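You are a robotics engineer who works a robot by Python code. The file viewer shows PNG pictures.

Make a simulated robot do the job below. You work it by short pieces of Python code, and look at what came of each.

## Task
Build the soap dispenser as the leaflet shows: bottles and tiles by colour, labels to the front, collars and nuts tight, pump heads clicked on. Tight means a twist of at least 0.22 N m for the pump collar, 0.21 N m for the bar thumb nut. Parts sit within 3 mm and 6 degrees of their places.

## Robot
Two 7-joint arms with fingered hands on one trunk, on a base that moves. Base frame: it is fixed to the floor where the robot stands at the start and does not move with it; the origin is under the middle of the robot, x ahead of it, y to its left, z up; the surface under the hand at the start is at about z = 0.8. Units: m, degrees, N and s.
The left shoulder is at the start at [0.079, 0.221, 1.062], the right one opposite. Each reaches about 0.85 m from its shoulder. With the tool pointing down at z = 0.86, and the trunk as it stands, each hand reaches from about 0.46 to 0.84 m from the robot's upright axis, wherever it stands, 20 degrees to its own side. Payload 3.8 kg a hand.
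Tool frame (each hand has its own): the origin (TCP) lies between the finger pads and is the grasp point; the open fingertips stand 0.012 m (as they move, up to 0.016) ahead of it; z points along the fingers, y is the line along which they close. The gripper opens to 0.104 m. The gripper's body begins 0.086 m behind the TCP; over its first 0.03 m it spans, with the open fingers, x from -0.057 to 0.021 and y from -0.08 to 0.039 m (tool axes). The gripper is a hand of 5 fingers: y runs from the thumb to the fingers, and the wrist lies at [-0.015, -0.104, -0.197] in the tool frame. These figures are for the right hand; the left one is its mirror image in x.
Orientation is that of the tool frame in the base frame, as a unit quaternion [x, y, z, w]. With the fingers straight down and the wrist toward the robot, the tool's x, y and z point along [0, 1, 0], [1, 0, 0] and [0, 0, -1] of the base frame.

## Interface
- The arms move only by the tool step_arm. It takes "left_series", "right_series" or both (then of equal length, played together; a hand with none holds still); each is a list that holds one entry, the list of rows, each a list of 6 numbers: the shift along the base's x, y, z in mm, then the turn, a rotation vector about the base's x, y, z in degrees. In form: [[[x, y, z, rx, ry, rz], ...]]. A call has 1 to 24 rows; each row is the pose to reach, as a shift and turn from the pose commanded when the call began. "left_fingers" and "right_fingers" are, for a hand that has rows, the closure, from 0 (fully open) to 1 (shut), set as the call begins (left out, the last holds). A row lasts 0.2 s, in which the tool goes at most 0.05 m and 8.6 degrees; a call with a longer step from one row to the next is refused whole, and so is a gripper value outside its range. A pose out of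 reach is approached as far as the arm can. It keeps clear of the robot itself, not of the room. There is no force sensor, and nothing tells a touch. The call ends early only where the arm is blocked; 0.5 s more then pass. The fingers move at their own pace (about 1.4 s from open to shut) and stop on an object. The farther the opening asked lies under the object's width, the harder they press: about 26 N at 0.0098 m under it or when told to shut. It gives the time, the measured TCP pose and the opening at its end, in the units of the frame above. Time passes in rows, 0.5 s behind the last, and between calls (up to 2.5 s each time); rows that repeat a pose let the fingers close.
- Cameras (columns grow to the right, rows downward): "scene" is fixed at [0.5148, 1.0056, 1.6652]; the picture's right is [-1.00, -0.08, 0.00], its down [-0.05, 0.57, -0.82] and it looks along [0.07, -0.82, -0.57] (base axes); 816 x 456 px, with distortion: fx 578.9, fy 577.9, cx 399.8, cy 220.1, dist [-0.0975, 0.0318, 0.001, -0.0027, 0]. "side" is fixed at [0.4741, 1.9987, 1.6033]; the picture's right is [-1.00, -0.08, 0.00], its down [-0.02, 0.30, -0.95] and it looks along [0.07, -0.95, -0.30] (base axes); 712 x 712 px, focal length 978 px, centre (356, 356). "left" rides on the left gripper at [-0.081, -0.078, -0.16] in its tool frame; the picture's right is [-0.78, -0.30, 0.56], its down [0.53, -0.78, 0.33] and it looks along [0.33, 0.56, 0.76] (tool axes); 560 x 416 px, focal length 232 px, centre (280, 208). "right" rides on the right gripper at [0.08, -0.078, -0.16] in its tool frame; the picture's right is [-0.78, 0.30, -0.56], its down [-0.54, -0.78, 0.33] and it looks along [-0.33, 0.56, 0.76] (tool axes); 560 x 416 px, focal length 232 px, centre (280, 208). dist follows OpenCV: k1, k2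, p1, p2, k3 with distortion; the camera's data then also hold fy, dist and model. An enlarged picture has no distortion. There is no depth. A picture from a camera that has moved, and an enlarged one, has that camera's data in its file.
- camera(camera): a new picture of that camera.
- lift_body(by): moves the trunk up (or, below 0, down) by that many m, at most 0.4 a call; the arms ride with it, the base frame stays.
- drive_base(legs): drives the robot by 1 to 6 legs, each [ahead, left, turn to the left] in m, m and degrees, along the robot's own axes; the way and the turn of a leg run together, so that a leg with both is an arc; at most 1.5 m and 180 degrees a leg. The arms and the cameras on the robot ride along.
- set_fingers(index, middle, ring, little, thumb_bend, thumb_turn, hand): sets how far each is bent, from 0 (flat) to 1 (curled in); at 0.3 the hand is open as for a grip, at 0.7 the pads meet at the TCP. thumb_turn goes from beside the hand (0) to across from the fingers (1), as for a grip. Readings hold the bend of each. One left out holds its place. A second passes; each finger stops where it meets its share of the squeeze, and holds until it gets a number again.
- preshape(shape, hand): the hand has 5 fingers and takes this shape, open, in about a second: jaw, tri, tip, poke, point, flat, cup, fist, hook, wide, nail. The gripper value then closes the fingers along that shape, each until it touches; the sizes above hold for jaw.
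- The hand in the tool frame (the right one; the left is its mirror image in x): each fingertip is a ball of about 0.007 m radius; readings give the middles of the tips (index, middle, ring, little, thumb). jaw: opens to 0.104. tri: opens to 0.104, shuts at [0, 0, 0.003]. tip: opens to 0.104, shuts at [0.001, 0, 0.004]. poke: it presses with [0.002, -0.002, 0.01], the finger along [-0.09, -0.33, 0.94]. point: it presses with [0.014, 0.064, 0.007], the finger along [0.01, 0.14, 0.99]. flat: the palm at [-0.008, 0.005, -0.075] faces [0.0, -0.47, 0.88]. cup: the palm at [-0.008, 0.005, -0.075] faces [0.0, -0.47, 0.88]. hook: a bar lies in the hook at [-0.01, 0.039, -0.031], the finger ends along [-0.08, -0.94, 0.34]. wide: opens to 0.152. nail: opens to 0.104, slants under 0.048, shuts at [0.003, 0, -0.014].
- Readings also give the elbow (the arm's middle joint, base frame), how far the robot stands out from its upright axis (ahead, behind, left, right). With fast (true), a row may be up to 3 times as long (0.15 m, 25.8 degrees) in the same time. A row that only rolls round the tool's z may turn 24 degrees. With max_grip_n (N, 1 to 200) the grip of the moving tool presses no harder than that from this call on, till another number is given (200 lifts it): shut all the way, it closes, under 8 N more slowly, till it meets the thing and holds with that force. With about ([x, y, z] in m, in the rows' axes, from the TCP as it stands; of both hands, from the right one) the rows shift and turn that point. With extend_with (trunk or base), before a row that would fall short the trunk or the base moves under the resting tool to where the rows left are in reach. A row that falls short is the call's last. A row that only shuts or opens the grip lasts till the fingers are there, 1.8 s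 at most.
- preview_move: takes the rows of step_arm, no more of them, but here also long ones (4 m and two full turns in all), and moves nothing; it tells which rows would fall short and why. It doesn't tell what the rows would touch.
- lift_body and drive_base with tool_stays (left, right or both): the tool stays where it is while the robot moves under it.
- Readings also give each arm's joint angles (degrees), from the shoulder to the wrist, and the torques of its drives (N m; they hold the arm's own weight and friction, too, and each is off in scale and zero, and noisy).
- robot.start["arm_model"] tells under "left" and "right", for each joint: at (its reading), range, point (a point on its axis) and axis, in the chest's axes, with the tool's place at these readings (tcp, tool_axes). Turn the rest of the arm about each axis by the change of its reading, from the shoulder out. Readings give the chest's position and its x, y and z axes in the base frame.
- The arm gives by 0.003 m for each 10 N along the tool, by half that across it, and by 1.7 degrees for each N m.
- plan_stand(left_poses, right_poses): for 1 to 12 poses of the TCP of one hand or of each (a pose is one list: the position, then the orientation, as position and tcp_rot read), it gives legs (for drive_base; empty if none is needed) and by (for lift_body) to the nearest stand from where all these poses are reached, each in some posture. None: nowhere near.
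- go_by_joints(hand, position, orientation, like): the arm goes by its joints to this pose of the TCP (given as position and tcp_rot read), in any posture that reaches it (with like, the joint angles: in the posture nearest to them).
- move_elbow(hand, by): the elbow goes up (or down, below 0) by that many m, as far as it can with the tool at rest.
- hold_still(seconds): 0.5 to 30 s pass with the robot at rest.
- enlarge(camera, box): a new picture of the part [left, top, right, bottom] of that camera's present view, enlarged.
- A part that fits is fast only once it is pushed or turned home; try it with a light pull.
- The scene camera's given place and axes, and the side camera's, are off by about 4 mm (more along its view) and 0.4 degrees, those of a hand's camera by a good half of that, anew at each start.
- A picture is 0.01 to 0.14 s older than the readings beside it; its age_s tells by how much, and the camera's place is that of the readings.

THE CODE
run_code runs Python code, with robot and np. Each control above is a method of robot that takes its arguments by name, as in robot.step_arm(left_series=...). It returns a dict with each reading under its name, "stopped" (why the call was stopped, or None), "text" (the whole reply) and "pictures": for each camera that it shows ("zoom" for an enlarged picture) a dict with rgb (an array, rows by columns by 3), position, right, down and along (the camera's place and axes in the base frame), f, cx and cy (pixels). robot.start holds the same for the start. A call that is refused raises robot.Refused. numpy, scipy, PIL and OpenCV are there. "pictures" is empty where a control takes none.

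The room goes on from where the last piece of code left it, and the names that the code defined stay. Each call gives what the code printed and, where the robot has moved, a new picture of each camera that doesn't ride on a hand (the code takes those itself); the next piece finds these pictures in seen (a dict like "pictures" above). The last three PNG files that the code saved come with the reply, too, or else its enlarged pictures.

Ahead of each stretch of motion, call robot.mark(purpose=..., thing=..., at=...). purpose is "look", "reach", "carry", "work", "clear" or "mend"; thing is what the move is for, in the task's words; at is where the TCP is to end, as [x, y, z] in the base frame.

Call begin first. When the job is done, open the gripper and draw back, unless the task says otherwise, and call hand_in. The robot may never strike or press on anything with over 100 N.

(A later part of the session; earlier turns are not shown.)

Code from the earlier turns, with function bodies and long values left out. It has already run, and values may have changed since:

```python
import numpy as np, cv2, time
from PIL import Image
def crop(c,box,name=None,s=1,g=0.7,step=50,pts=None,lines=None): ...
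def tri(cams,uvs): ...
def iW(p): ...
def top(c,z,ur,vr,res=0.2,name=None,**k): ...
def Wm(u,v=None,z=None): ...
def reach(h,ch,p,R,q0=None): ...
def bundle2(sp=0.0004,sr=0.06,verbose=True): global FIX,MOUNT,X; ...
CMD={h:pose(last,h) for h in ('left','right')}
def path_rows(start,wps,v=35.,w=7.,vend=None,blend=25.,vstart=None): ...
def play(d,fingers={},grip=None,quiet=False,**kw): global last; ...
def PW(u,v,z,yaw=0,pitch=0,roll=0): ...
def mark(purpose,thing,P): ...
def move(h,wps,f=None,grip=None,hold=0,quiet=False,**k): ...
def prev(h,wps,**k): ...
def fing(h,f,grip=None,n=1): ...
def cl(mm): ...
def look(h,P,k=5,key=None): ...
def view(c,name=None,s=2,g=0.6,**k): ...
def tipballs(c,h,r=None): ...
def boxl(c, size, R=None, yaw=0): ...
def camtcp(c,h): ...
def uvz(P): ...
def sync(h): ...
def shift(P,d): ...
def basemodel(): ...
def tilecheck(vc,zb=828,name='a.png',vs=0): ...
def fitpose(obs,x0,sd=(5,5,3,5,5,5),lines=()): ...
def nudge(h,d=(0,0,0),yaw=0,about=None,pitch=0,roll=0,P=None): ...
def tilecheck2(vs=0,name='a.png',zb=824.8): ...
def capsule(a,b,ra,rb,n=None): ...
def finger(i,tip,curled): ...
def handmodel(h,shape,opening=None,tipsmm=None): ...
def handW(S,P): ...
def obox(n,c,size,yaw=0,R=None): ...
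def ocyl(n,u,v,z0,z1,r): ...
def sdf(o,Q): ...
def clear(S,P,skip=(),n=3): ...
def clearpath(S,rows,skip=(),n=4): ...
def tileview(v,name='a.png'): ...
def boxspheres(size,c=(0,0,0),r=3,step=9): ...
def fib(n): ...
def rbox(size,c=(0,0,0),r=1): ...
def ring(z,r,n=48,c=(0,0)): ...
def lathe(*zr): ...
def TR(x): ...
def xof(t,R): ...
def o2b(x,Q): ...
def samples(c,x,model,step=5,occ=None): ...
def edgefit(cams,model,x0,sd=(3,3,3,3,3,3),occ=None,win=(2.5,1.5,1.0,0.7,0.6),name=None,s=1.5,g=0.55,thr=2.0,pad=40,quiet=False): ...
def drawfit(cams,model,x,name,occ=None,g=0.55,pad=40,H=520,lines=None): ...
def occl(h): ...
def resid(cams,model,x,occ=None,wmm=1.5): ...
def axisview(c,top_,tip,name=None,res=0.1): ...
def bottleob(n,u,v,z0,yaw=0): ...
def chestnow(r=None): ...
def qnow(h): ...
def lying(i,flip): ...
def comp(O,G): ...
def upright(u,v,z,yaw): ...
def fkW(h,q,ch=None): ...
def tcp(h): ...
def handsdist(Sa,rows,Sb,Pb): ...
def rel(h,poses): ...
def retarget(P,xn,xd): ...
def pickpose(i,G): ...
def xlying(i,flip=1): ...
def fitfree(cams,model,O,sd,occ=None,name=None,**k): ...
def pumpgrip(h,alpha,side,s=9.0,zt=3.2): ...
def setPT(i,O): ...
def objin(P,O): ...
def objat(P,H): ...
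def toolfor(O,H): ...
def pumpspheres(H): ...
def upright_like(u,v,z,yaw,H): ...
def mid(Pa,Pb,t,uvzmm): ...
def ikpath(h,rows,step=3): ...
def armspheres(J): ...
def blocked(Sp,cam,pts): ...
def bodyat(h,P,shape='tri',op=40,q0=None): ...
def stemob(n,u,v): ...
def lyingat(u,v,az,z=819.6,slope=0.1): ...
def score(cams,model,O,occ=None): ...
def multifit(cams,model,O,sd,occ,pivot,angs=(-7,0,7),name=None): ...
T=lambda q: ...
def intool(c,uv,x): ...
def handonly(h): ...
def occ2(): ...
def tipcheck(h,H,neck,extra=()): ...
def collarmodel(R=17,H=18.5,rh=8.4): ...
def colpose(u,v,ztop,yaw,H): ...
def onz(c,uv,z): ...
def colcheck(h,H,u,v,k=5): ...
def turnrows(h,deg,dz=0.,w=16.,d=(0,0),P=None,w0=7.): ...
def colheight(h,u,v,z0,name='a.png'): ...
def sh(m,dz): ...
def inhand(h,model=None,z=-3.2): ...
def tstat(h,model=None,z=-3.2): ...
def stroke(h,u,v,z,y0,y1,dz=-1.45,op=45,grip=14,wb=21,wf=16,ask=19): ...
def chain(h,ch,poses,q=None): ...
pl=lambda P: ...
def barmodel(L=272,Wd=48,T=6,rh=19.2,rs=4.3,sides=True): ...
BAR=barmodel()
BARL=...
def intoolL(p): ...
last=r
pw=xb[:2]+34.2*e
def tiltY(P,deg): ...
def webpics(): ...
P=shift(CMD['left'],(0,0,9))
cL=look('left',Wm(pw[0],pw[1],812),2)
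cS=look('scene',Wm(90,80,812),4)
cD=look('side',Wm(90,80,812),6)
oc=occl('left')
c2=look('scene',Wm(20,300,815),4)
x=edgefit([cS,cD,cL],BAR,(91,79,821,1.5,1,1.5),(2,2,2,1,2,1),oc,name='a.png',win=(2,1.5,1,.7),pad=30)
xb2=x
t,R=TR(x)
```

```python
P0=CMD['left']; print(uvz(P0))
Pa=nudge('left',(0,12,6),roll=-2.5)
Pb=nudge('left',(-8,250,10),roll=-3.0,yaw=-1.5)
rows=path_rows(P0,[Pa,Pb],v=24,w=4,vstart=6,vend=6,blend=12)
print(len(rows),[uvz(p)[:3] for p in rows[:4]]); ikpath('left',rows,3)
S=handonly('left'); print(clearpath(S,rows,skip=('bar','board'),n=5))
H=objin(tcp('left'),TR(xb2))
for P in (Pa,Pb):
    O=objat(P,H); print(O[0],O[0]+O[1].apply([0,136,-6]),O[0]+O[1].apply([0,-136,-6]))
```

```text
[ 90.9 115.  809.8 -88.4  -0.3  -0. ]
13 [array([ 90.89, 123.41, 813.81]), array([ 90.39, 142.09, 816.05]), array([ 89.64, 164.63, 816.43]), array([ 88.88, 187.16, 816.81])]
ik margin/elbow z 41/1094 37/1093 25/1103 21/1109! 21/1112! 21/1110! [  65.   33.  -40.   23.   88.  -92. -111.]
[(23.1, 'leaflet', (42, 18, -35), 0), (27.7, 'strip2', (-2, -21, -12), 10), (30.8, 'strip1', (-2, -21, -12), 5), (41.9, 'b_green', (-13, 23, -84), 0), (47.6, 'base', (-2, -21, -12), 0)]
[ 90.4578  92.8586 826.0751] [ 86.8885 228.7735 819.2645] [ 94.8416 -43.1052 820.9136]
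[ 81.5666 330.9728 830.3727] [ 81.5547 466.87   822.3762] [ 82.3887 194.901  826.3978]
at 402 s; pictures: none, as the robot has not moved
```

```python
print([j['range'] for j in robot.start['arm_model']['left']['joints']] if 'joints' in robot.start['arm_model']['left'] else robot.start['arm_model']['left'])
for (u,v) in [(83,365),(42,365),(42,330),(42,300)]:
    Pt=nudge('left',(u-90.9,v-115,10),roll=-2.5,yaw=-1.5)
    print(u,v); prev('left',[Pa,nudge('left',(-8,v-140,10),roll=-2.5,yaw=-1.5),Pt],v=24,w=4)
    q,e,m,J=reach('left',chestnow(),Pt[0],Pt[1],qnow('left')); print(np.round(np.degrees(q)),e,m)
```

```text
{'at': [91.23, 55.61, -32.12, 126.22, 75.78, -115.17, 53.71], 'range': [[-66.0, 170.0], [-23.0, 147.0], [-147.0, 147.0], [2.0, 144.0], [-164.0, 164.0], [-115.0, 115.0], [-172.0, 172.0]], 'point': [[0.0396, 0.1521, 0.0002], [0.0396, 0.2211, 0.0002], [0.0891, 0.2934, 0.0013], [0.217, 0.4532, 0.0291], [0.2383, 0.391, 0.1161], [0.2395, 0.2282, 0.2686], [0.2823, 0.2282, 0.234]], 'axis': [[0.0, -1.0, 0.0], [-0.0218, 0.0, 0.9998], [-0.5648, -0.8252, -0.0123], [0.7103, -0.4784, -0.5163], [-0.0053, 0.7299, -0.6836], [-0.5079, -0.5908, -0.6269], [-0.7774, 0.0008, 0.629]], 'slides': [False, False, False, False, False, False, False], 'tcp': [0.3886, 0.2131, 0.1025], 'tool_axes': [[0.0015, 1.0, 0.0006], [0.9702, -0.0016, 0.2423], [0.2423, 0.0002, -0.9702]]}
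83 365
left hand would fall short: row 8, 9, 10, 11, 12 (row 8: the arm is stretched; short by 0.012 m and 0.0 degrees; the last pose is in reach with the trunk moved by -0.15 m; with extend_with the robot looks for a place from which the rows are in reach)
left fingertips at the last pose, as now bent (base frame): [[0.816, 0.114, 0.835], [0.836, 0.132, 0.88], [0.851, 0.128, 0.885], [0.863, 0.125, 0.89], [0.832, 0.153, 0.835]]
[  68.   37.  -65.   26.  111.  -85. -110.] 0.02826103010027105 23.920432770569203
42 365
left hand would fall short: row 8, 9, 10, 11 (row 8: the arm is stretched; short by 0.013 m and 0.0 degrees; another posture of the arm reaches the last pose; with extend_with the robot looks for a place from which the rows are in reach)
left fingertips at the last pose, as now bent (base frame): [[0.778, 0.13, 0.835], [0.798, 0.148, 0.88], [0.813, 0.144, 0.885], [0.825, 0.141, 0.89], [0.794, 0.169, 0.835]]
[  66.   39.  -64.   26.  111.  -87. -112.] 2.6174218726795634e-07 23.69891281666487
42 330
left hand would fall short: row 9 (row 9: the arm is stretched; short by 0.011 m and 0.0 degrees; another posture of the arm reaches the last pose; with extend_with the robot looks for a place from which the rows are in reach)
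left fingertips at the last pose, as now bent (base frame): [[0.764, 0.097, 0.835], [0.784, 0.116, 0.88], [0.8, 0.112, 0.885], [0.811, 0.108, 0.89], [0.781, 0.136, 0.835]]
[  63.   43.  -64.   40.  112.  -82. -104.] 3.357873262669753e-08 32.89921005965687
42 300
every row is in reach
left fingertips at the last pose, as now bent (base frame): [[0.753, 0.07, 0.835], [0.773, 0.088, 0.88], [0.788, 0.084, 0.885], [0.8, 0.081, 0.89], [0.769, 0.109, 0.835]]
[ 62.  44. -65.  47. 112. -79. -99.] 9.037047685376569e-09 36.34776527010405
at 402 s; pictures: scene, side
```

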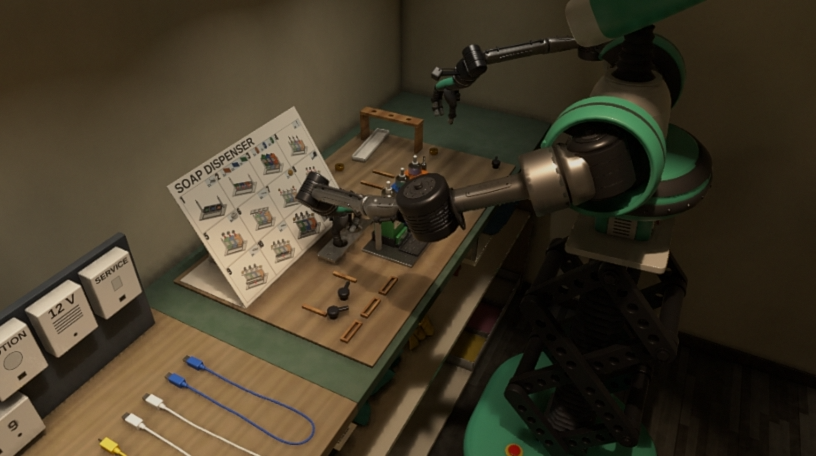

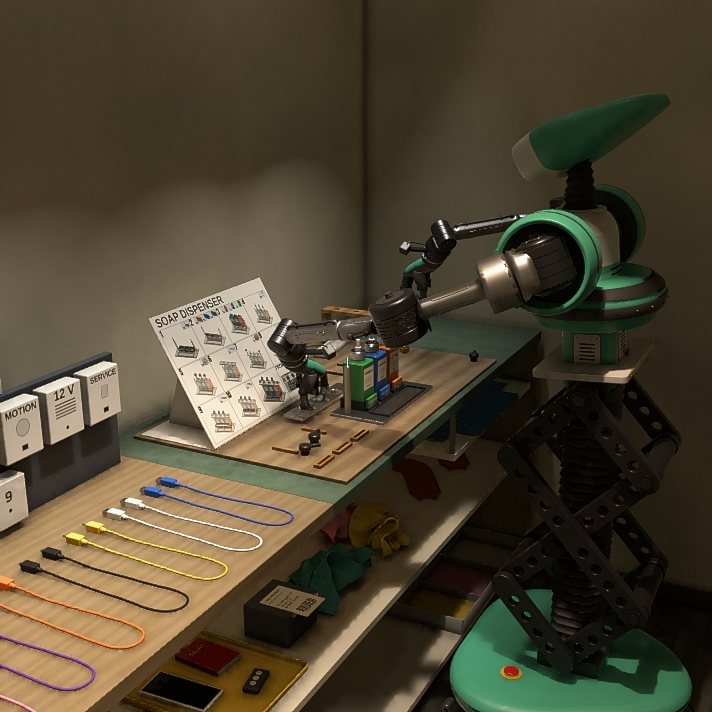

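```python
P0=CMD['left']
Pa=nudge('left',(0,12,7),roll=-2.0)
Pb=nudge('left',(-10,125,12),roll=-2.5,yaw=2)
Pc=nudge('left',(-32,195,13),roll=-2.5,yaw=6)
Pd=nudge('left',(-53.5,250,13),roll=-2.5,yaw=8.3)
prev('left',[Pa,Pb,Pc,Pd,shift(Pd,(0,0,-11))],v=24,w=4)
rows=path_rows(P0,[Pa,Pb,Pc,Pd],v=22,w=4,vstart=6,vend=6,blend=12); ikpath('left',rows,2)
print(clearpath(S,rows,skip=('bar','board'),n=5))
# bar as spheres in tool frame
B=np.array([[a,b,-3,3] for a in (-21.2,21.2) for b in np.linspace(-133,133,30)])
SB=np.c_[H[0]+H[1].apply(B[:,:3]),B[:,3]]
print(clearpath(SB,rows,skip=('bar',),n=7))
O=objat(Pd,H); print(O[0],O[1].as_euler('ZXY',degrees=True))
```

```text
every row is in reach
left fingertips at the last pose, as now bent (base frame): [[0.777, 0.13, 0.827], [0.793, 0.152, 0.872], [0.809, 0.151, 0.877], [0.821, 0.149, 0.882], [0.786, 0.171, 0.827]]
ik margin/elbow z 42/1094 43/1090 40/1089 37/1090 36/1089 35/1090 34/1091 33/1091 [ 54.  46. -46.  44. 102. -82. -97.]
[(11.9, 'strip2', (-2, -21, -12), 11), (21.9, 'strip1', (-1, 19, -10), 7), (23.5, 'leaflet', (42, 18, -35), 0), (41.9, 'b_green', (-13, 23, -84), 0), (43.4, 'head2', (-2, -21, -12), 12)]
[(7.6, 'board', (-22, 167, 0), 0), (8.7, 'strip2', (-22, -98, -8), 7), (9.6, 'strip1', (-22, 20, -4), 7), (23.3, 'head1', (-22, 57, -3), 13), (24.0, 'head2', (-22, 2, -5), 13), (25.9, 'base', (-22, 167, 0), 9), (31.7, 'pockets', (-22, 167, 0), 7)]
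[ 41.8909 331.1523 833.0751] [ 9.9756 -0.3474 -3.8837]
at 402 s; pictures: scene, side
```

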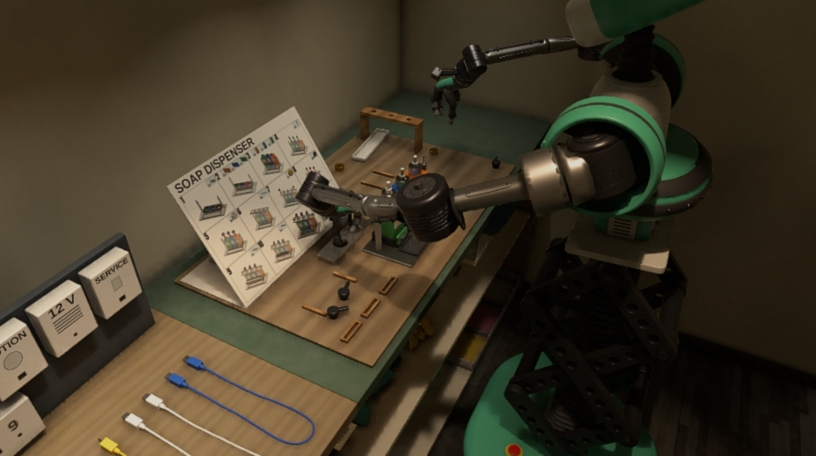

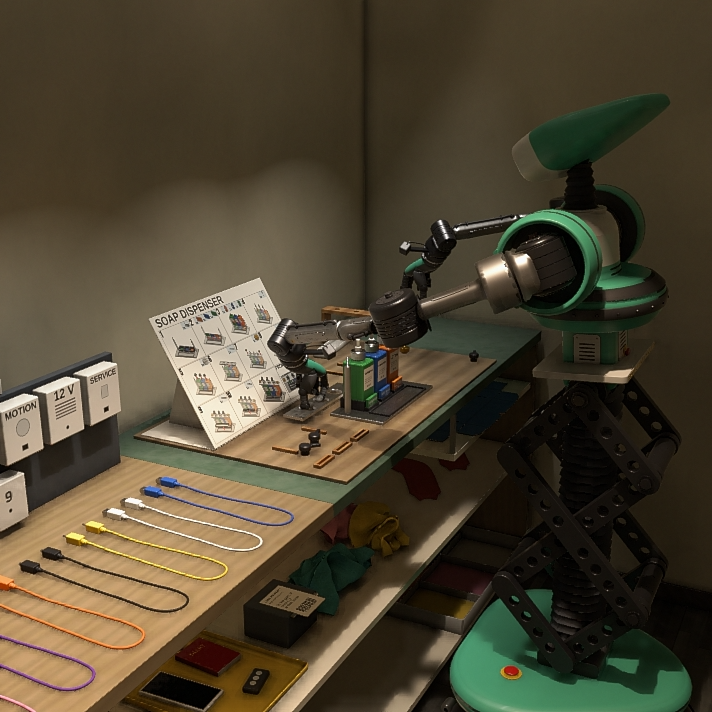

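```python
mark('carry','bar',shift(Pd,(0,0,-11)))
r=move('left',[Pa,Pb],v=20,w=4,vstart=6,vend=8,blend=12)
print(last['left_fingertips'], last['left_opening'])
def barfit(H,h='left',sd=(2,2,2,1,2,1.5),win=(4,2.5,1.5,1,.7),k=(2,3.2,5)):
    O=objat(tcp(h),H); e=O[1].as_euler('ZXY',degrees=True); x0=np.r_[O[0],e[0],-e[2],e[1]]
    cL=look(h,Wm(O[0]),k[0]); cS=look('scene',Wm(O[0]),k[1]); cD=look('side',Wm(O[0]),k[2])
    print('expected',np.round(x0,2))
    x=edgefit([cS,cD,cL],BAR,x0,sd,occl(h),name='a.png',win=win,pad=30)
    t,R=TR(x); print('ends',t+R.apply([0,136,0]),t+R.apply([0,-136,0])); return x,cS,cD,cL
x,cS,cD,cL=barfit(H)
```

```text
left uvz [ 81.6 240.1 822. ] yaw/pitch/roll [-86.4   2.2  -0.4] open 0.0251 nail q [68.6, 34.7, -74.3, 39.5, 116.8, -73.7, -94.2]
   err mm [0.7 0.1 0.2] deg [0.01 0.38 0.  ] t 403.7
[[-0.0019, 0.0202, -0.0125], [0.009, -0.0021, -0.059], [0.0249, -0.0039, -0.0663], [0.0368, -0.0062, -0.0703], [-0.002, -0.0208, -0.0153]] 0.0251
expected [ 82.48 205.76 832.33   3.65   3.48  -0.29]
fit [ 80.82 205.96 832.34   1.77   6.7   -0.18] sd [0.08 0.13 0.11 0.04 0.21 0.05] n [215, 200, 255]
ends [ 76.6223 341.8952 831.909 ] [ 85.0137  70.0261 832.7711]
at 404 s; pictures: scene, side, a.png
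```

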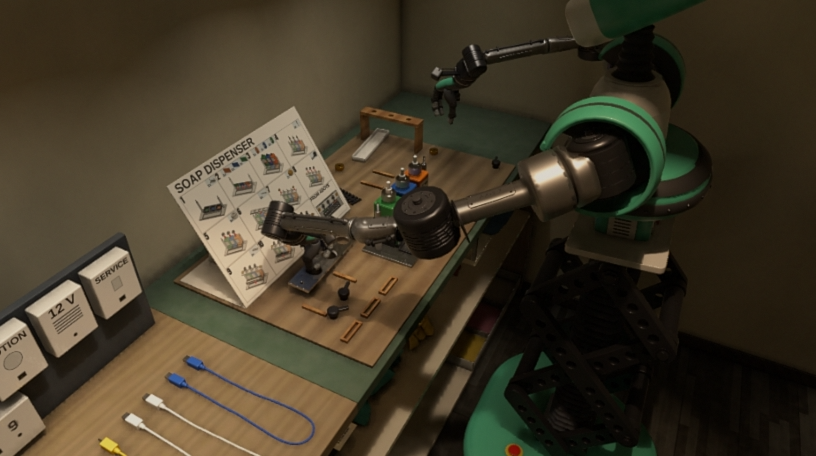

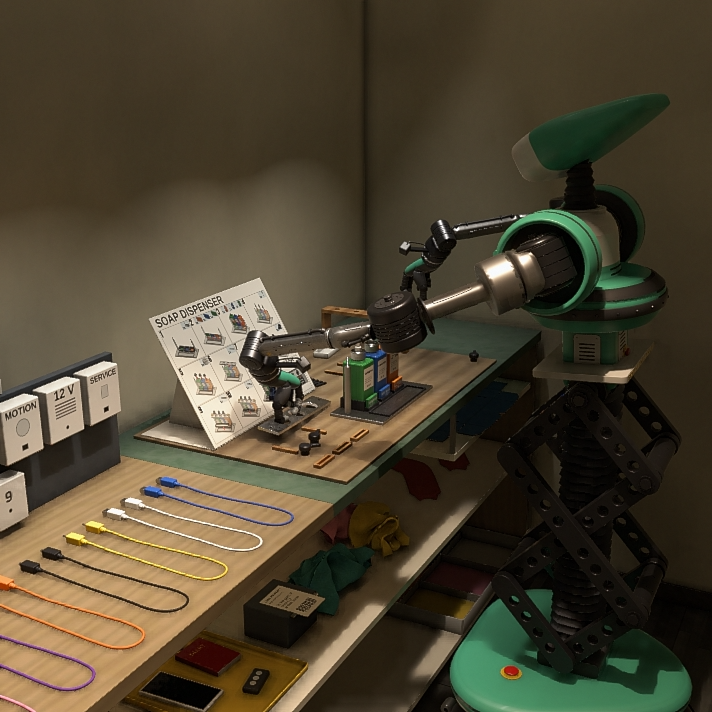

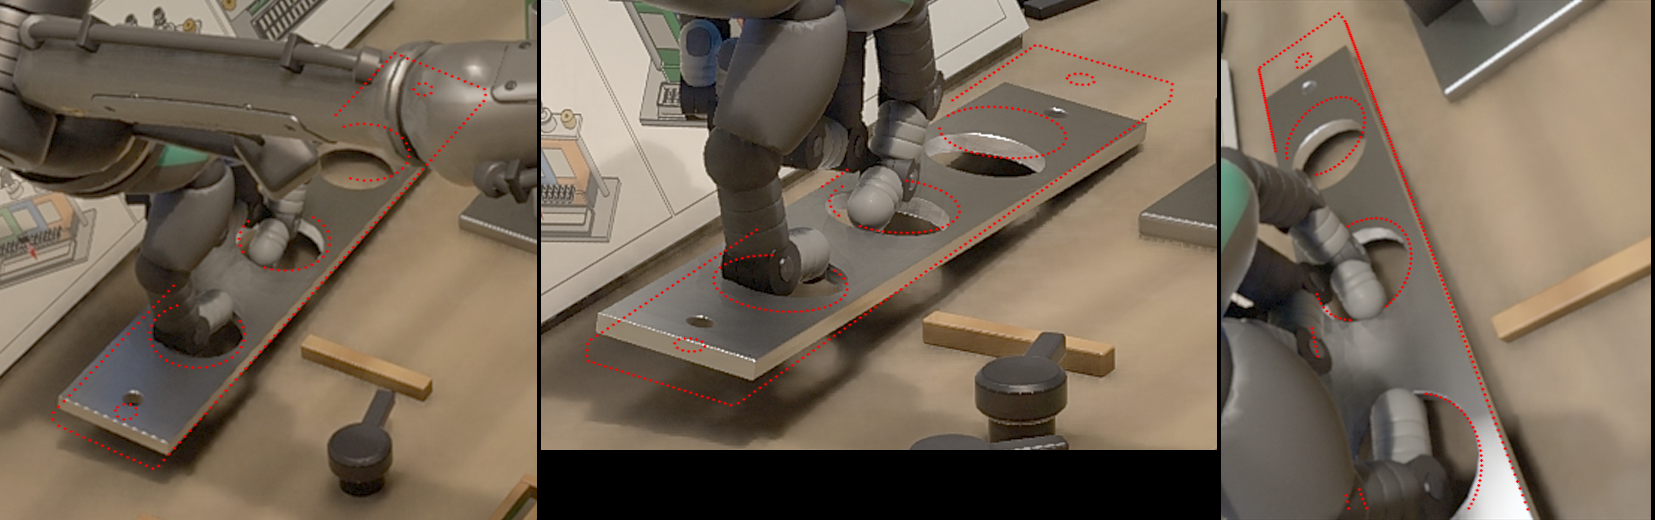

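```python
x=edgefit([cS,cD,cL],BAR,(82,206,828,2,4,5.5),(3,3,3,2,3,2),occl('left'),name='a.png',win=(4,2.5,1.5,1,.7),pad=30)
t,R=TR(x); print('ends',t+R.apply([0,136,0]),t+R.apply([0,-136,0]), 'low corner',t+R.apply([-24,-136,-6]),t+R.apply([24,-136,-6]))
c=look('side',Wm(82,240,830),6); crop(c,[200,230,520,450],'b.png',s=4.5)
```

```text
fit [ 82.4  205.75 829.6    3.89   7.72   4.77] sd [0.06 0.11 0.07 0.04 0.17 0.02] n [233, 328, 295]
ends [ 73.2214 340.9666 840.9114] [ 91.5867  70.5317 818.2917] low corner [ 68.6109  69.7356 809.1552] [116.1032  72.4236 815.5781]
at 404 s; pictures: a.png, b.png
```

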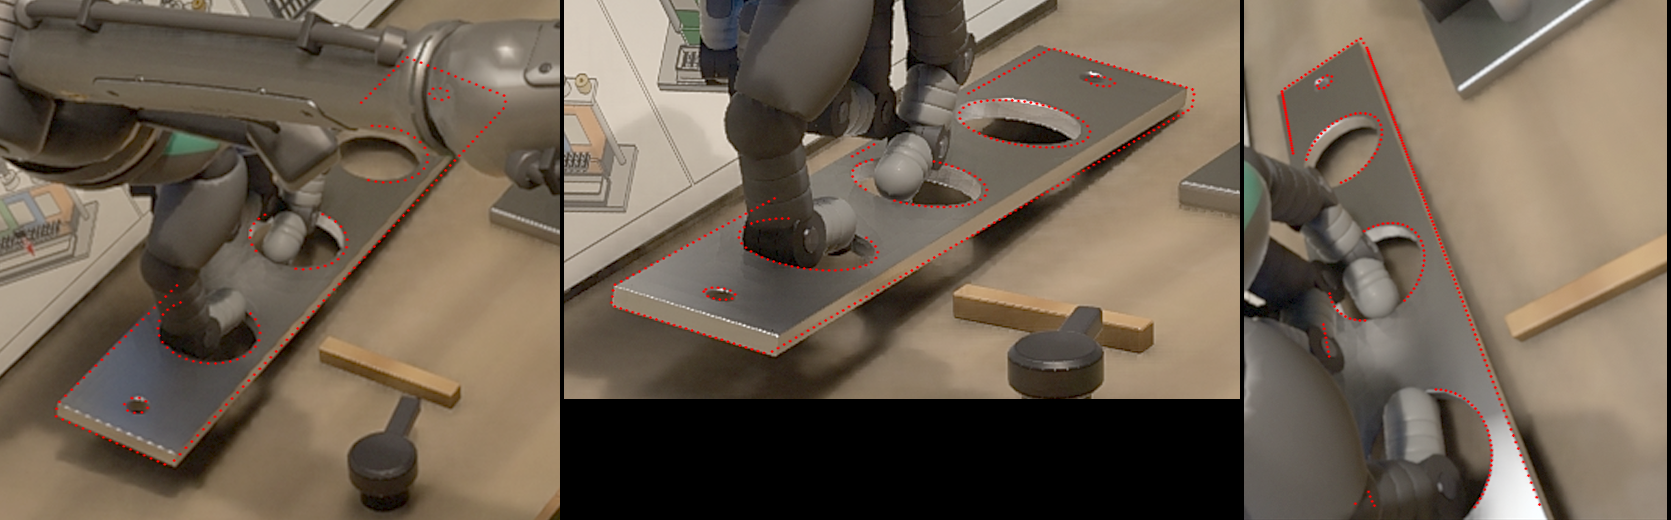

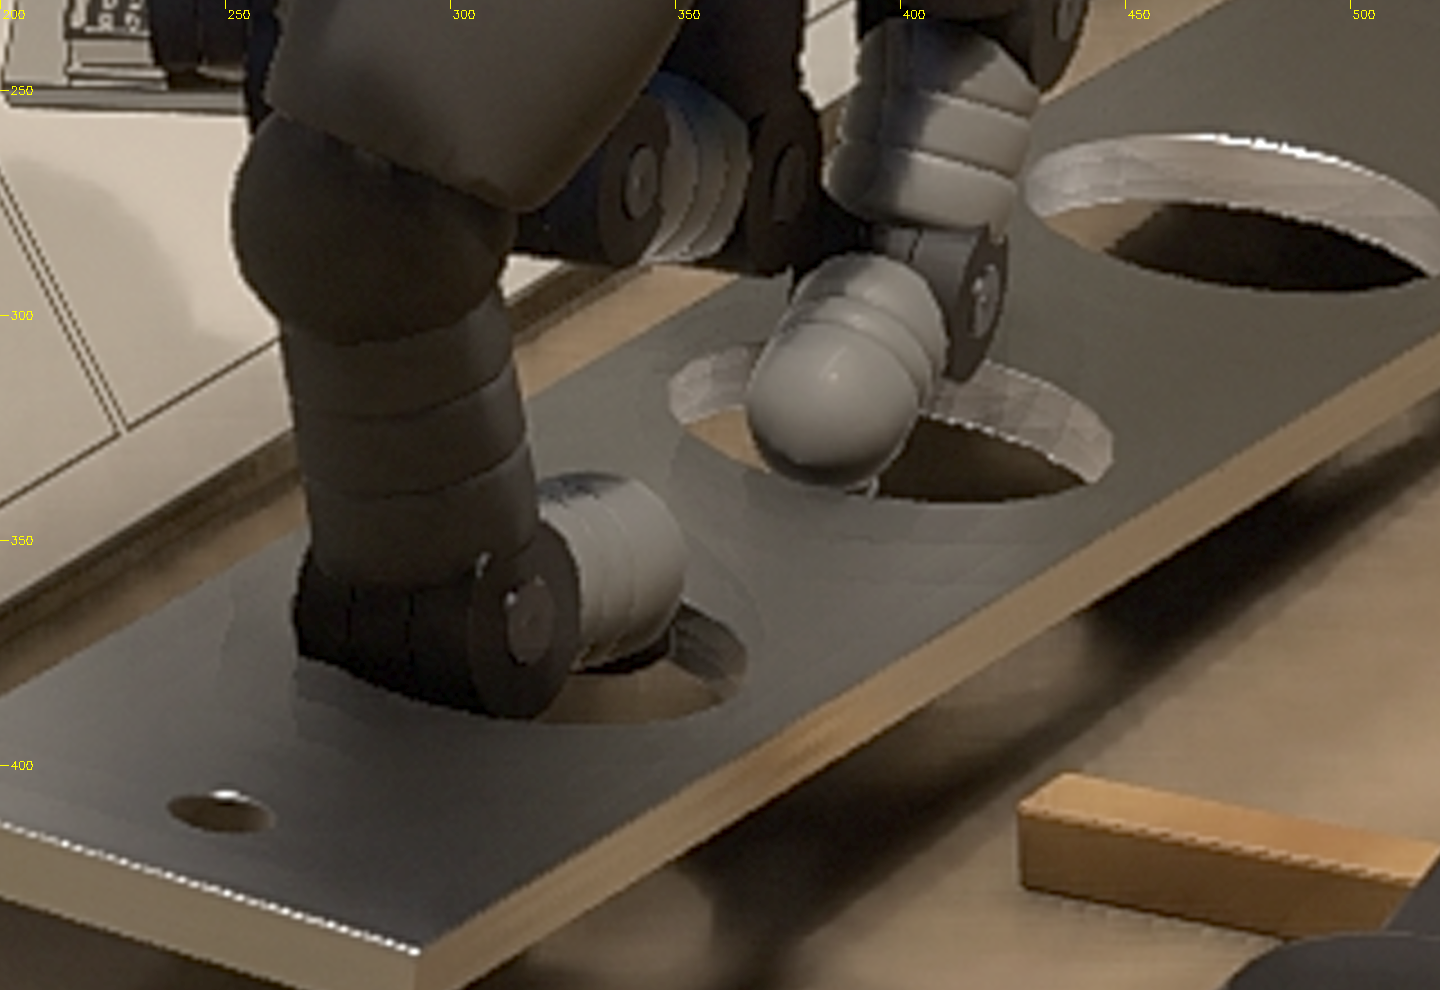

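```python
c0=uvz(CMD['left']); print(c0)
def at_(u,v,z,yaw,roll): return nudge('left',(u-c0[0],v-c0[1],z-c0[2]),yaw=yaw-c0[3],roll=roll)
W1=at_(62,272,822,-83.5,0); W2=at_(43,303,821.5,-80.5,0.3); W3=at_(38,345,817.5,-80.1,1.5); W4=at_(37,362.5,815,-80.1,2.2)
prev('left',[W1,W2,W3,W4,shift(W4,(0,0,-3))],v=16,w=3)
rows=path_rows(CMD['left'],[W1,W2,W3,W4],v=15,w=3,vstart=6,vend=4,blend=12); print(len(rows)); print(clearpath(S,rows,skip=('bar','board'),n=5))
mark('carry','bar',shift(W4,(0,0,-3)))
r=play({'left':rows})
print(last['left_fingertips'], last['left_opening'])
H=(H[0],H[1]); x,cS,cD,cL=barfit(H,sd=(3,3,3,3,3,2),win=(5,3,2,1,.7))
```

```text
[ 80.9  240.   821.8  -86.4    2.2   -0.07]
every row is in reach
left fingertips at the last pose, as now bent (base frame): [[0.775, 0.128, 0.826], [0.791, 0.148, 0.872], [0.807, 0.145, 0.879], [0.819, 0.144, 0.883], [0.784, 0.168, 0.828]]
11
[(7.0, 'strip2', (-2, -21, -12), 8), (15.9, 'strip1', (-1, 19, -10), 2), (35.5, 'head1', (-1, 19, -10), 6), (37.0, 'head2', (-2, -21, -12), 7), (39.1, 'leaflet', (42, 18, -35), 0)]
left uvz [ 38.3 360.2 814.4] yaw/pitch/roll [-80.1   0.1   0.2] open 0.0256 nail q [63.4, 49.8, -71.9, 45.8, 118.9, -73.3, -97.8]
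   err mm [ 1.3 -2.3 -0.6] deg [-0.05 -0.18 -0.03] t 406.4
[[-0.0041, 0.0199, -0.0131], [0.009, -0.0021, -0.059], [0.0249, -0.0039, -0.0663], [0.0368, -0.0062, -0.0703], [-0.002, -0.0223, -0.0143]] 0.0256
expected [ 41.88 325.87 823.42   9.96   4.16   1.79]
fit [ 41.65 325.92 822.67   9.96   4.39   0.57] sd [0.09 0.13 0.1  0.03 0.18 0.03] n [227, 392, 348]
ends [ 18.1246 459.8637 824.0319] [ 65.1774 191.9782 821.312 ]
at 406 s; pictures: scene, side, a.png
```

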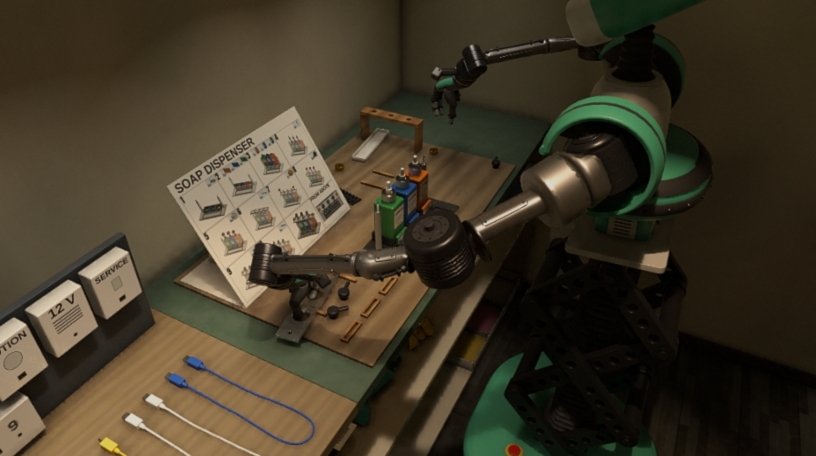

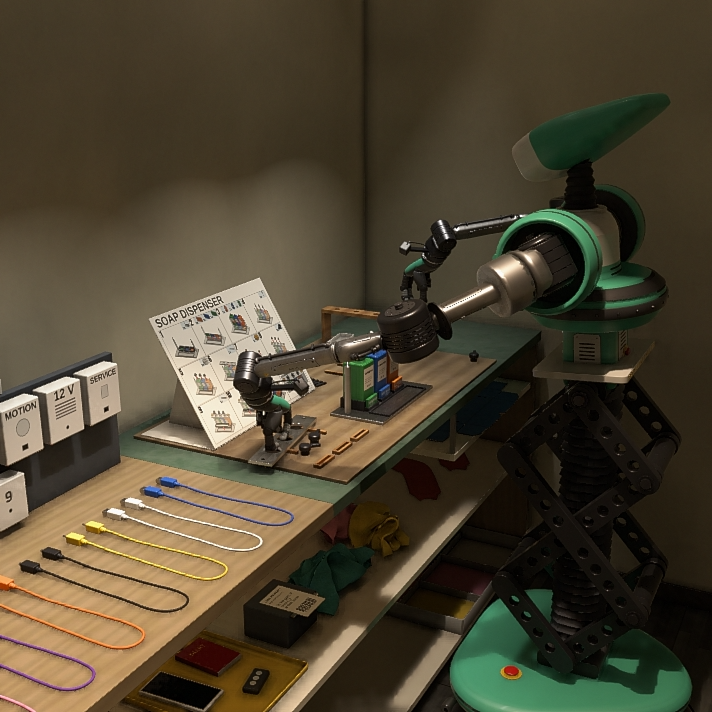

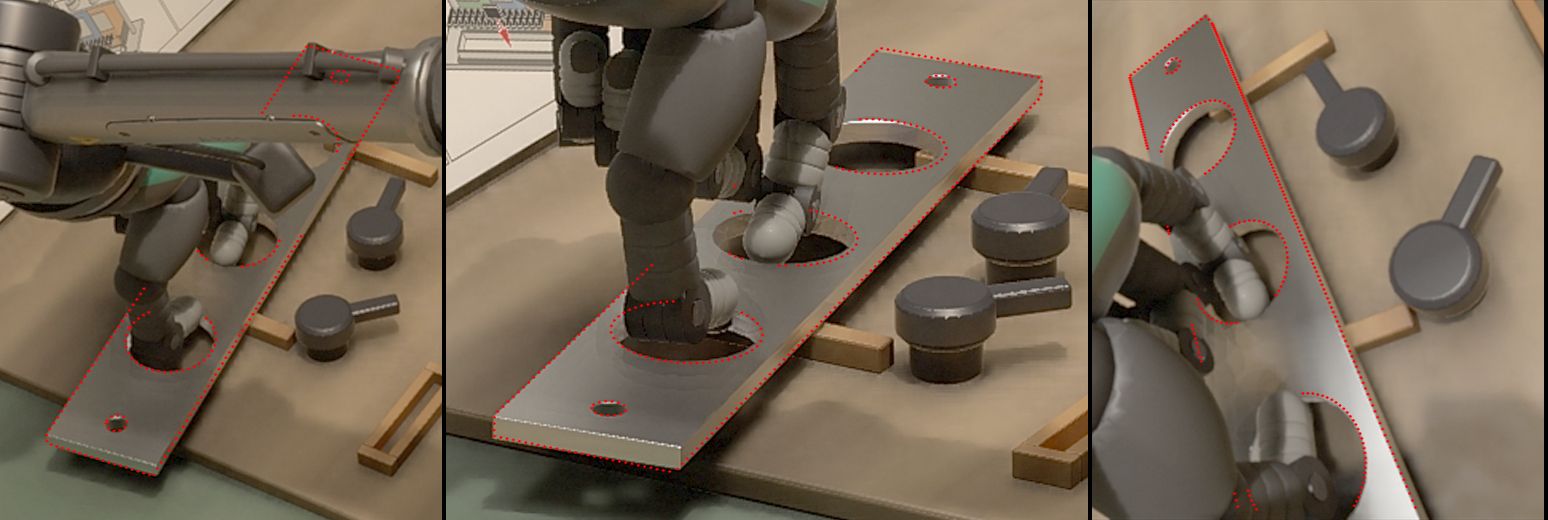

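```python
P=shift(CMD['left'],(-0.7,0.5,-2.3)); r=play({'left':[P]},quiet=True)
Pup=shift(P,(0,0,32)); mark('clear','bar',Pup)
r=play({'left':[P]},{'left':cl(37)})
print(last['left_fingertips'])
cD=look('side',Wm(40,340,825),6); cL=look('left',Wm(40,340,825),2.5)
x=edgefit([cD,cL],BAR,(41.6,326,821.5,10,0,0),(2,2,1,1,2,1),occl('left'),name='a.png',win=(3,2,1,.7),pad=30)
```

```text
left uvz [ 36.9 361.9 812.2] yaw/pitch/roll [-80.1   0.1   0.2] open 0.0364 nail q [63.4, 49.5, -71.8, 45.1, 118.9, -73.5, -98.2]
   err mm [ 0.6 -1.1 -0.5] deg [-0.05 -0.18 -0.03] t 408.3
[[-0.0015, 0.025, -0.0138], [0.009, -0.0043, -0.0482], [0.0257, -0.0072, -0.057], [0.0364, -0.0077, -0.0637], [-0.0009, -0.0275, -0.0137]]
fit [ 41.9  327.76 821.02  10.13   1.15   0.19] sd [0.07 0.14 0.08 0.04 0.19 0.03] n [484, 253]
at 408 s; pictures: scene, side, a.png
```

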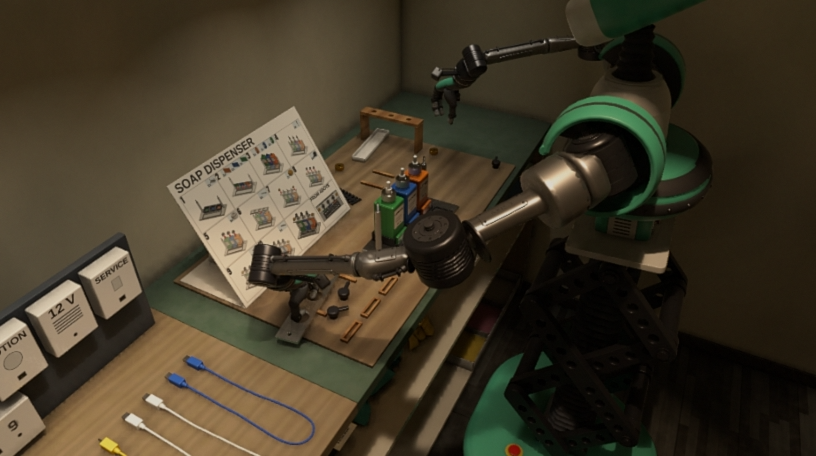

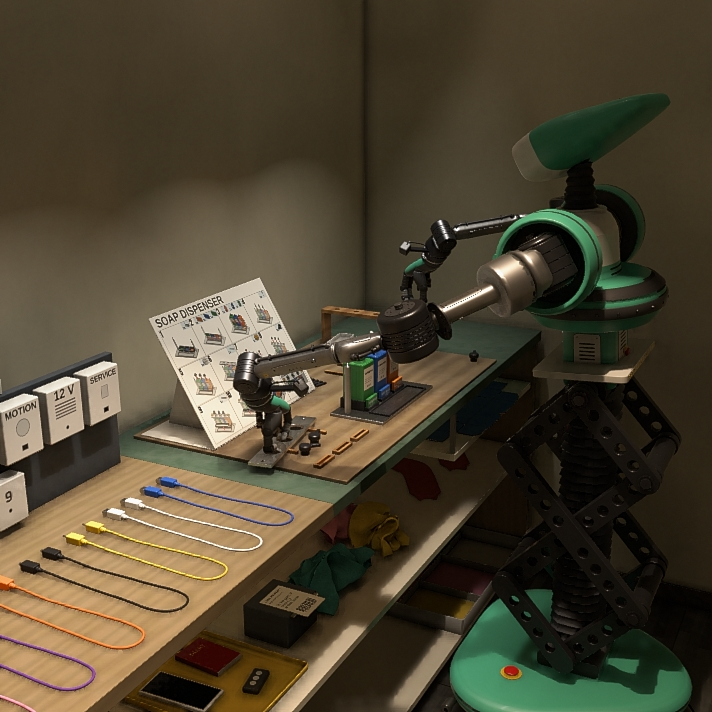

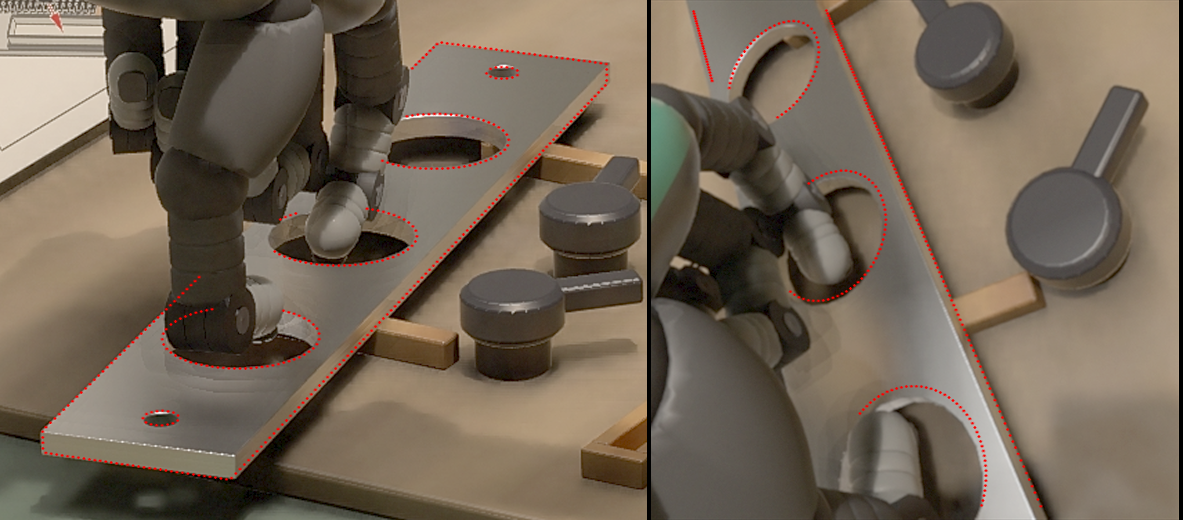

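```python
obox('bar',(41.9,327.5,818.3),(48.5,272,6),10.1)
A=shift(CMD['left'],(0,0,20)); Bp=PW(42,327,852,10.1)
rows=path_rows(CMD['left'],[A,Bp],v=30,w=8,vstart=7,blend=8)
# the turn is a pure roll: let it go faster
rows=[shift(CMD['left'],(0,0,7)),shift(CMD['left'],(0,0,17))]; c=uvz(rows[-1])
rows+=turnrows('left',10.1-c[3],852-c[2],w=8.3,d=(42-c[0],327-c[1]),P=rows[-1],w0=5)
print(len(rows),uvz(rows[-1])); ikpath('left',rows,2); print(clearpath(S,rows[2:],skip=('board',),n=5))
print(robot.preview_move(left_series=[rel('left',rows)])['text'][:200])
S2=handmodel('left','tri',104); print(clear(S2,Bp)); S2=handmodel('left','tri',62); print(clear(S2,PW(42,327,822,10.1),n=6))
```

```text
14 [ 42.   327.   852.    10.1    0.     0.07]
ik margin/elbow z 39/1109 41/1107 53/1104 65/1110 57/1120 50/1123 45/1115 44/1111 [ 40.  65. -52. 100.  40. -54.  50.]
[(13.5, 'bar', (-1, 19, -10), 0), (22.9, 'strip2', (-1, 19, -10), 0), (32.7, 'head2', (-2, -21, -12), 5), (39.3, 'head1', (-2, -21, -12), 11), (74.2, 'strip1', (-4, 50, -35), 0)]
every row is in reach
left fingertips at the last pose, as now bent (base frame): [[0.797, 0.105, 0.867], [0.771, 0.122, 0.901], [0.771, 0.138, 0.91], [0.773, 0.15, 0.917], [0.746, 0.117, 0.867]]
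[(11.9, 'head1', (0, -59, 5)), (23.3, 'head2', (0, -59, 5)), (31.6, 'board', (8, 58, 5))]
[(1.5, 'board', (0, -37, 5)), (5.8, 'bar', (0, -37, 5)), (7.8, 'head1', (0, -40, -13)), (21.7, 'head2', (0, -40, -13)), (23.6, 'strip2', (8, 37, 5)), (58.7, 'leaflet', (8, 48, -17))]
at 408 s; pictures: scene, side
```

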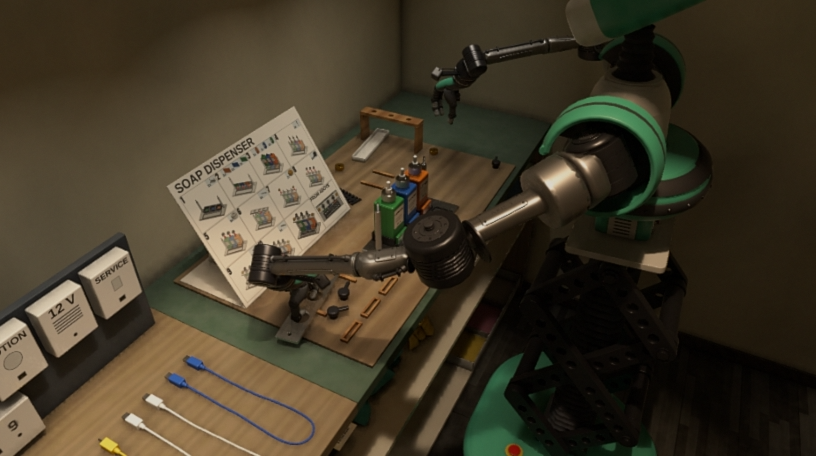

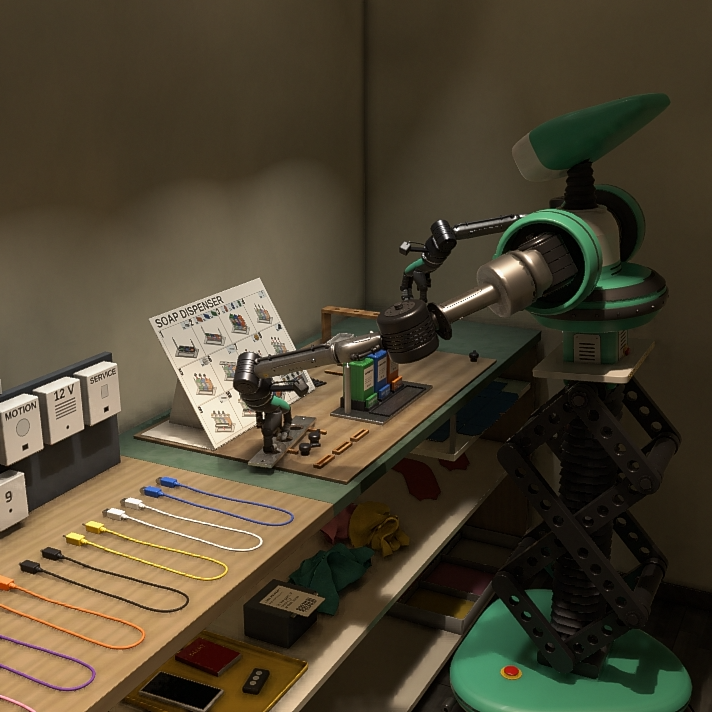

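```python
mark('reach','bar',PW(42,327,822,10.1))
r=play({'left':rows})
last=robot.preshape(shape='tri',hand='left')
print(last['left_fingertips'])
cD=look('side',Wm(42,327,822),5); cS=look('scene',Wm(42,327,822),3.2); cL=look('left',Wm(42,327,822),1.6)
xb=edgefit([cS,cD,cL],BAR,(41.9,327.5,821.3,10,0,0),(2,2,1,1,.5,.3),occl('left'),name='a.png',win=(3,2,1,.7),pad=30)
xl=edgefit([cL],BAR,xb,(2,2,.01,1,.01,.01),occl('left'),win=(2,1,.7))
print(uvz(tcp('left')))
```

```text
left uvz [ 43.4 325.7 852.5] yaw/pitch/roll [10.4  0.4 -0.2] open 0.0364 nail q [64.8, 69.2, -82.3, 100.1, 42.7, -48.0, 59.9]
   err mm [ 1.4 -1.3  0.5] deg [-0.19 -0.47  0.29] t 411.5
[[-0.0063, 0.0538, 0.0057], [0.009, 0.0561, 0.0037], [0.0249, -0.0075, -0.0544], [0.0369, -0.0082, -0.0618], [-0.0011, -0.0588, 0.0025]]
fit [ 41.9  329.16 821.48  10.31   0.03   0.27] sd [0.04 0.07 0.05 0.03 0.13 0.03] n [309, 372, 436]
fit [ 42.18 329.67 821.48  10.13   0.03   0.27] sd [0.05 0.05 0.01 0.03 0.01 0.01] n [419]
[ 43.52 326.23 853.42  10.18   0.41  -0.19]
at 414 s; pictures: scene, side, a.png
```

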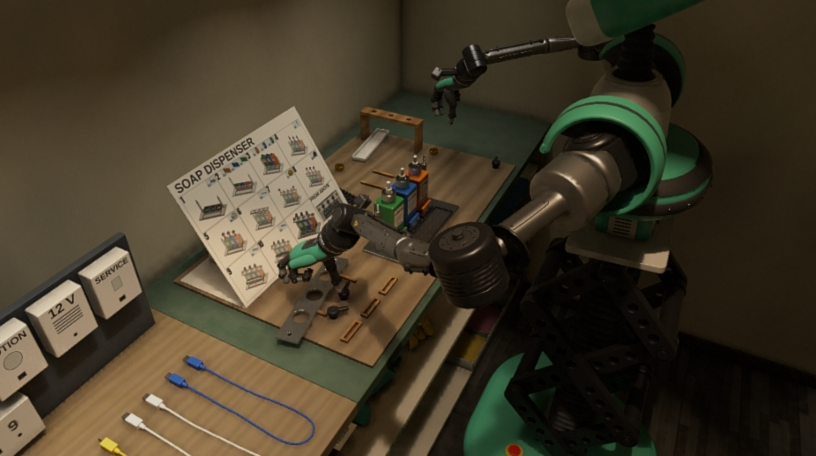

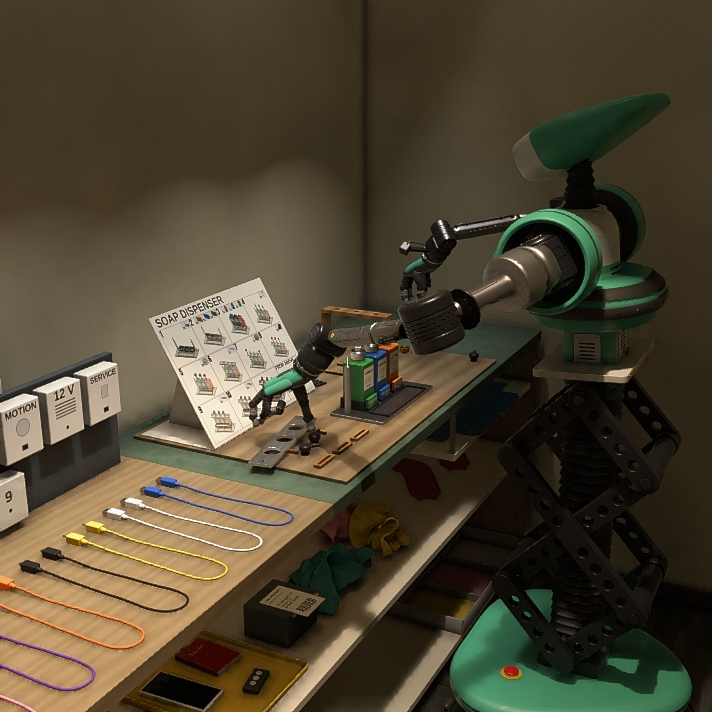

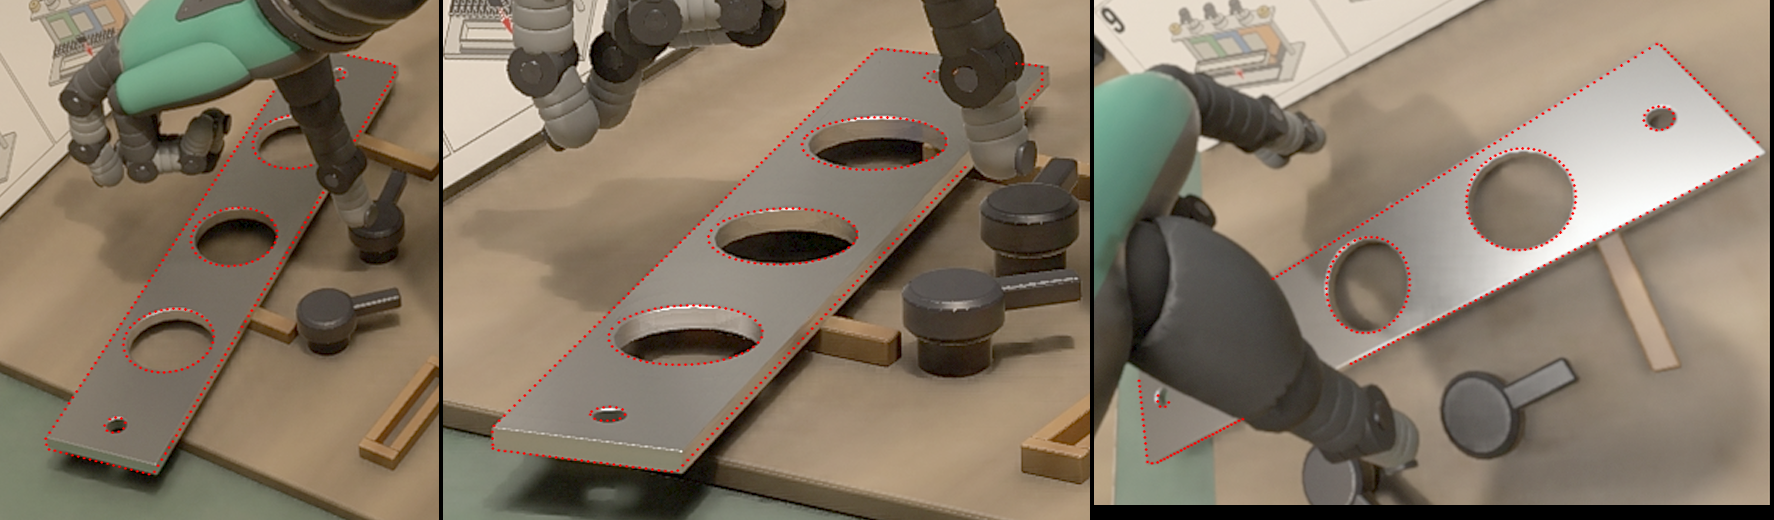

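```python
G=PW(40.7,330.3,822.3,10.1,-0.3); c=CMD['left']
rows=[shift(c,(-0.3,0.8,-2)),shift(c,(-0.6,1.6,-5)),shift(c,(-1,2.4,-10))]+[shift(G,(0,0,d)) for d in (13,7,3,0.8,0)]
r=play({'left':rows},{'left':cl(62)},grip=26)
print(last['left_fingertips']); Pt=tcp('left'); print(uvz(Pt))
F=iW(Pt[0]+Pt[1].apply(np.array(last['left_fingertips'])))*1000; t,R=TR(xb); print(np.round(R.inv().apply(F-t),1))
cD=look('side',Wm(42,327,822),6); cS=look('scene',Wm(42,327,822),6); cL=look('left',Wm(42,327,822),2.2)
view(cL,'a.png',s=1.6); Image.fromarray(np.hstack([crop(cD,[206,246,506,466],s=3),crop(cS,[258,118,558,338],s=3)])).save('b.png')
```

```text
left uvz [ 41.2 329.1 823. ] yaw/pitch/roll [10.2 -0.1 -0.3] open 0.0616 tri q [61.9, 67.5, -82.9, 96.5, 40.7, -44.6, 60.8]
   err mm [ 0.5 -1.2  0.7] deg [-0.2  -0.29  0.12] t 418.4
[[-0.0079, 0.039, 0.004], [0.0089, 0.0383, 0.0041], [0.0249, -0.0075, -0.0544], [0.0358, -0.0079, -0.0625], [-0.0001, -0.0392, 0.0028]]
[ 40.48 330.03 822.57  10.23  -0.1   -0.24]
[[ 37.7  -6.9  -2.9]
 [ 37.1   9.9  -3.2]
 [ -8.6  26.5  55.3]
 [ -9.   37.5  63.3]
 [-40.5   1.   -1.6]]
at 418 s; pictures: scene, side, a.png, b.png
```

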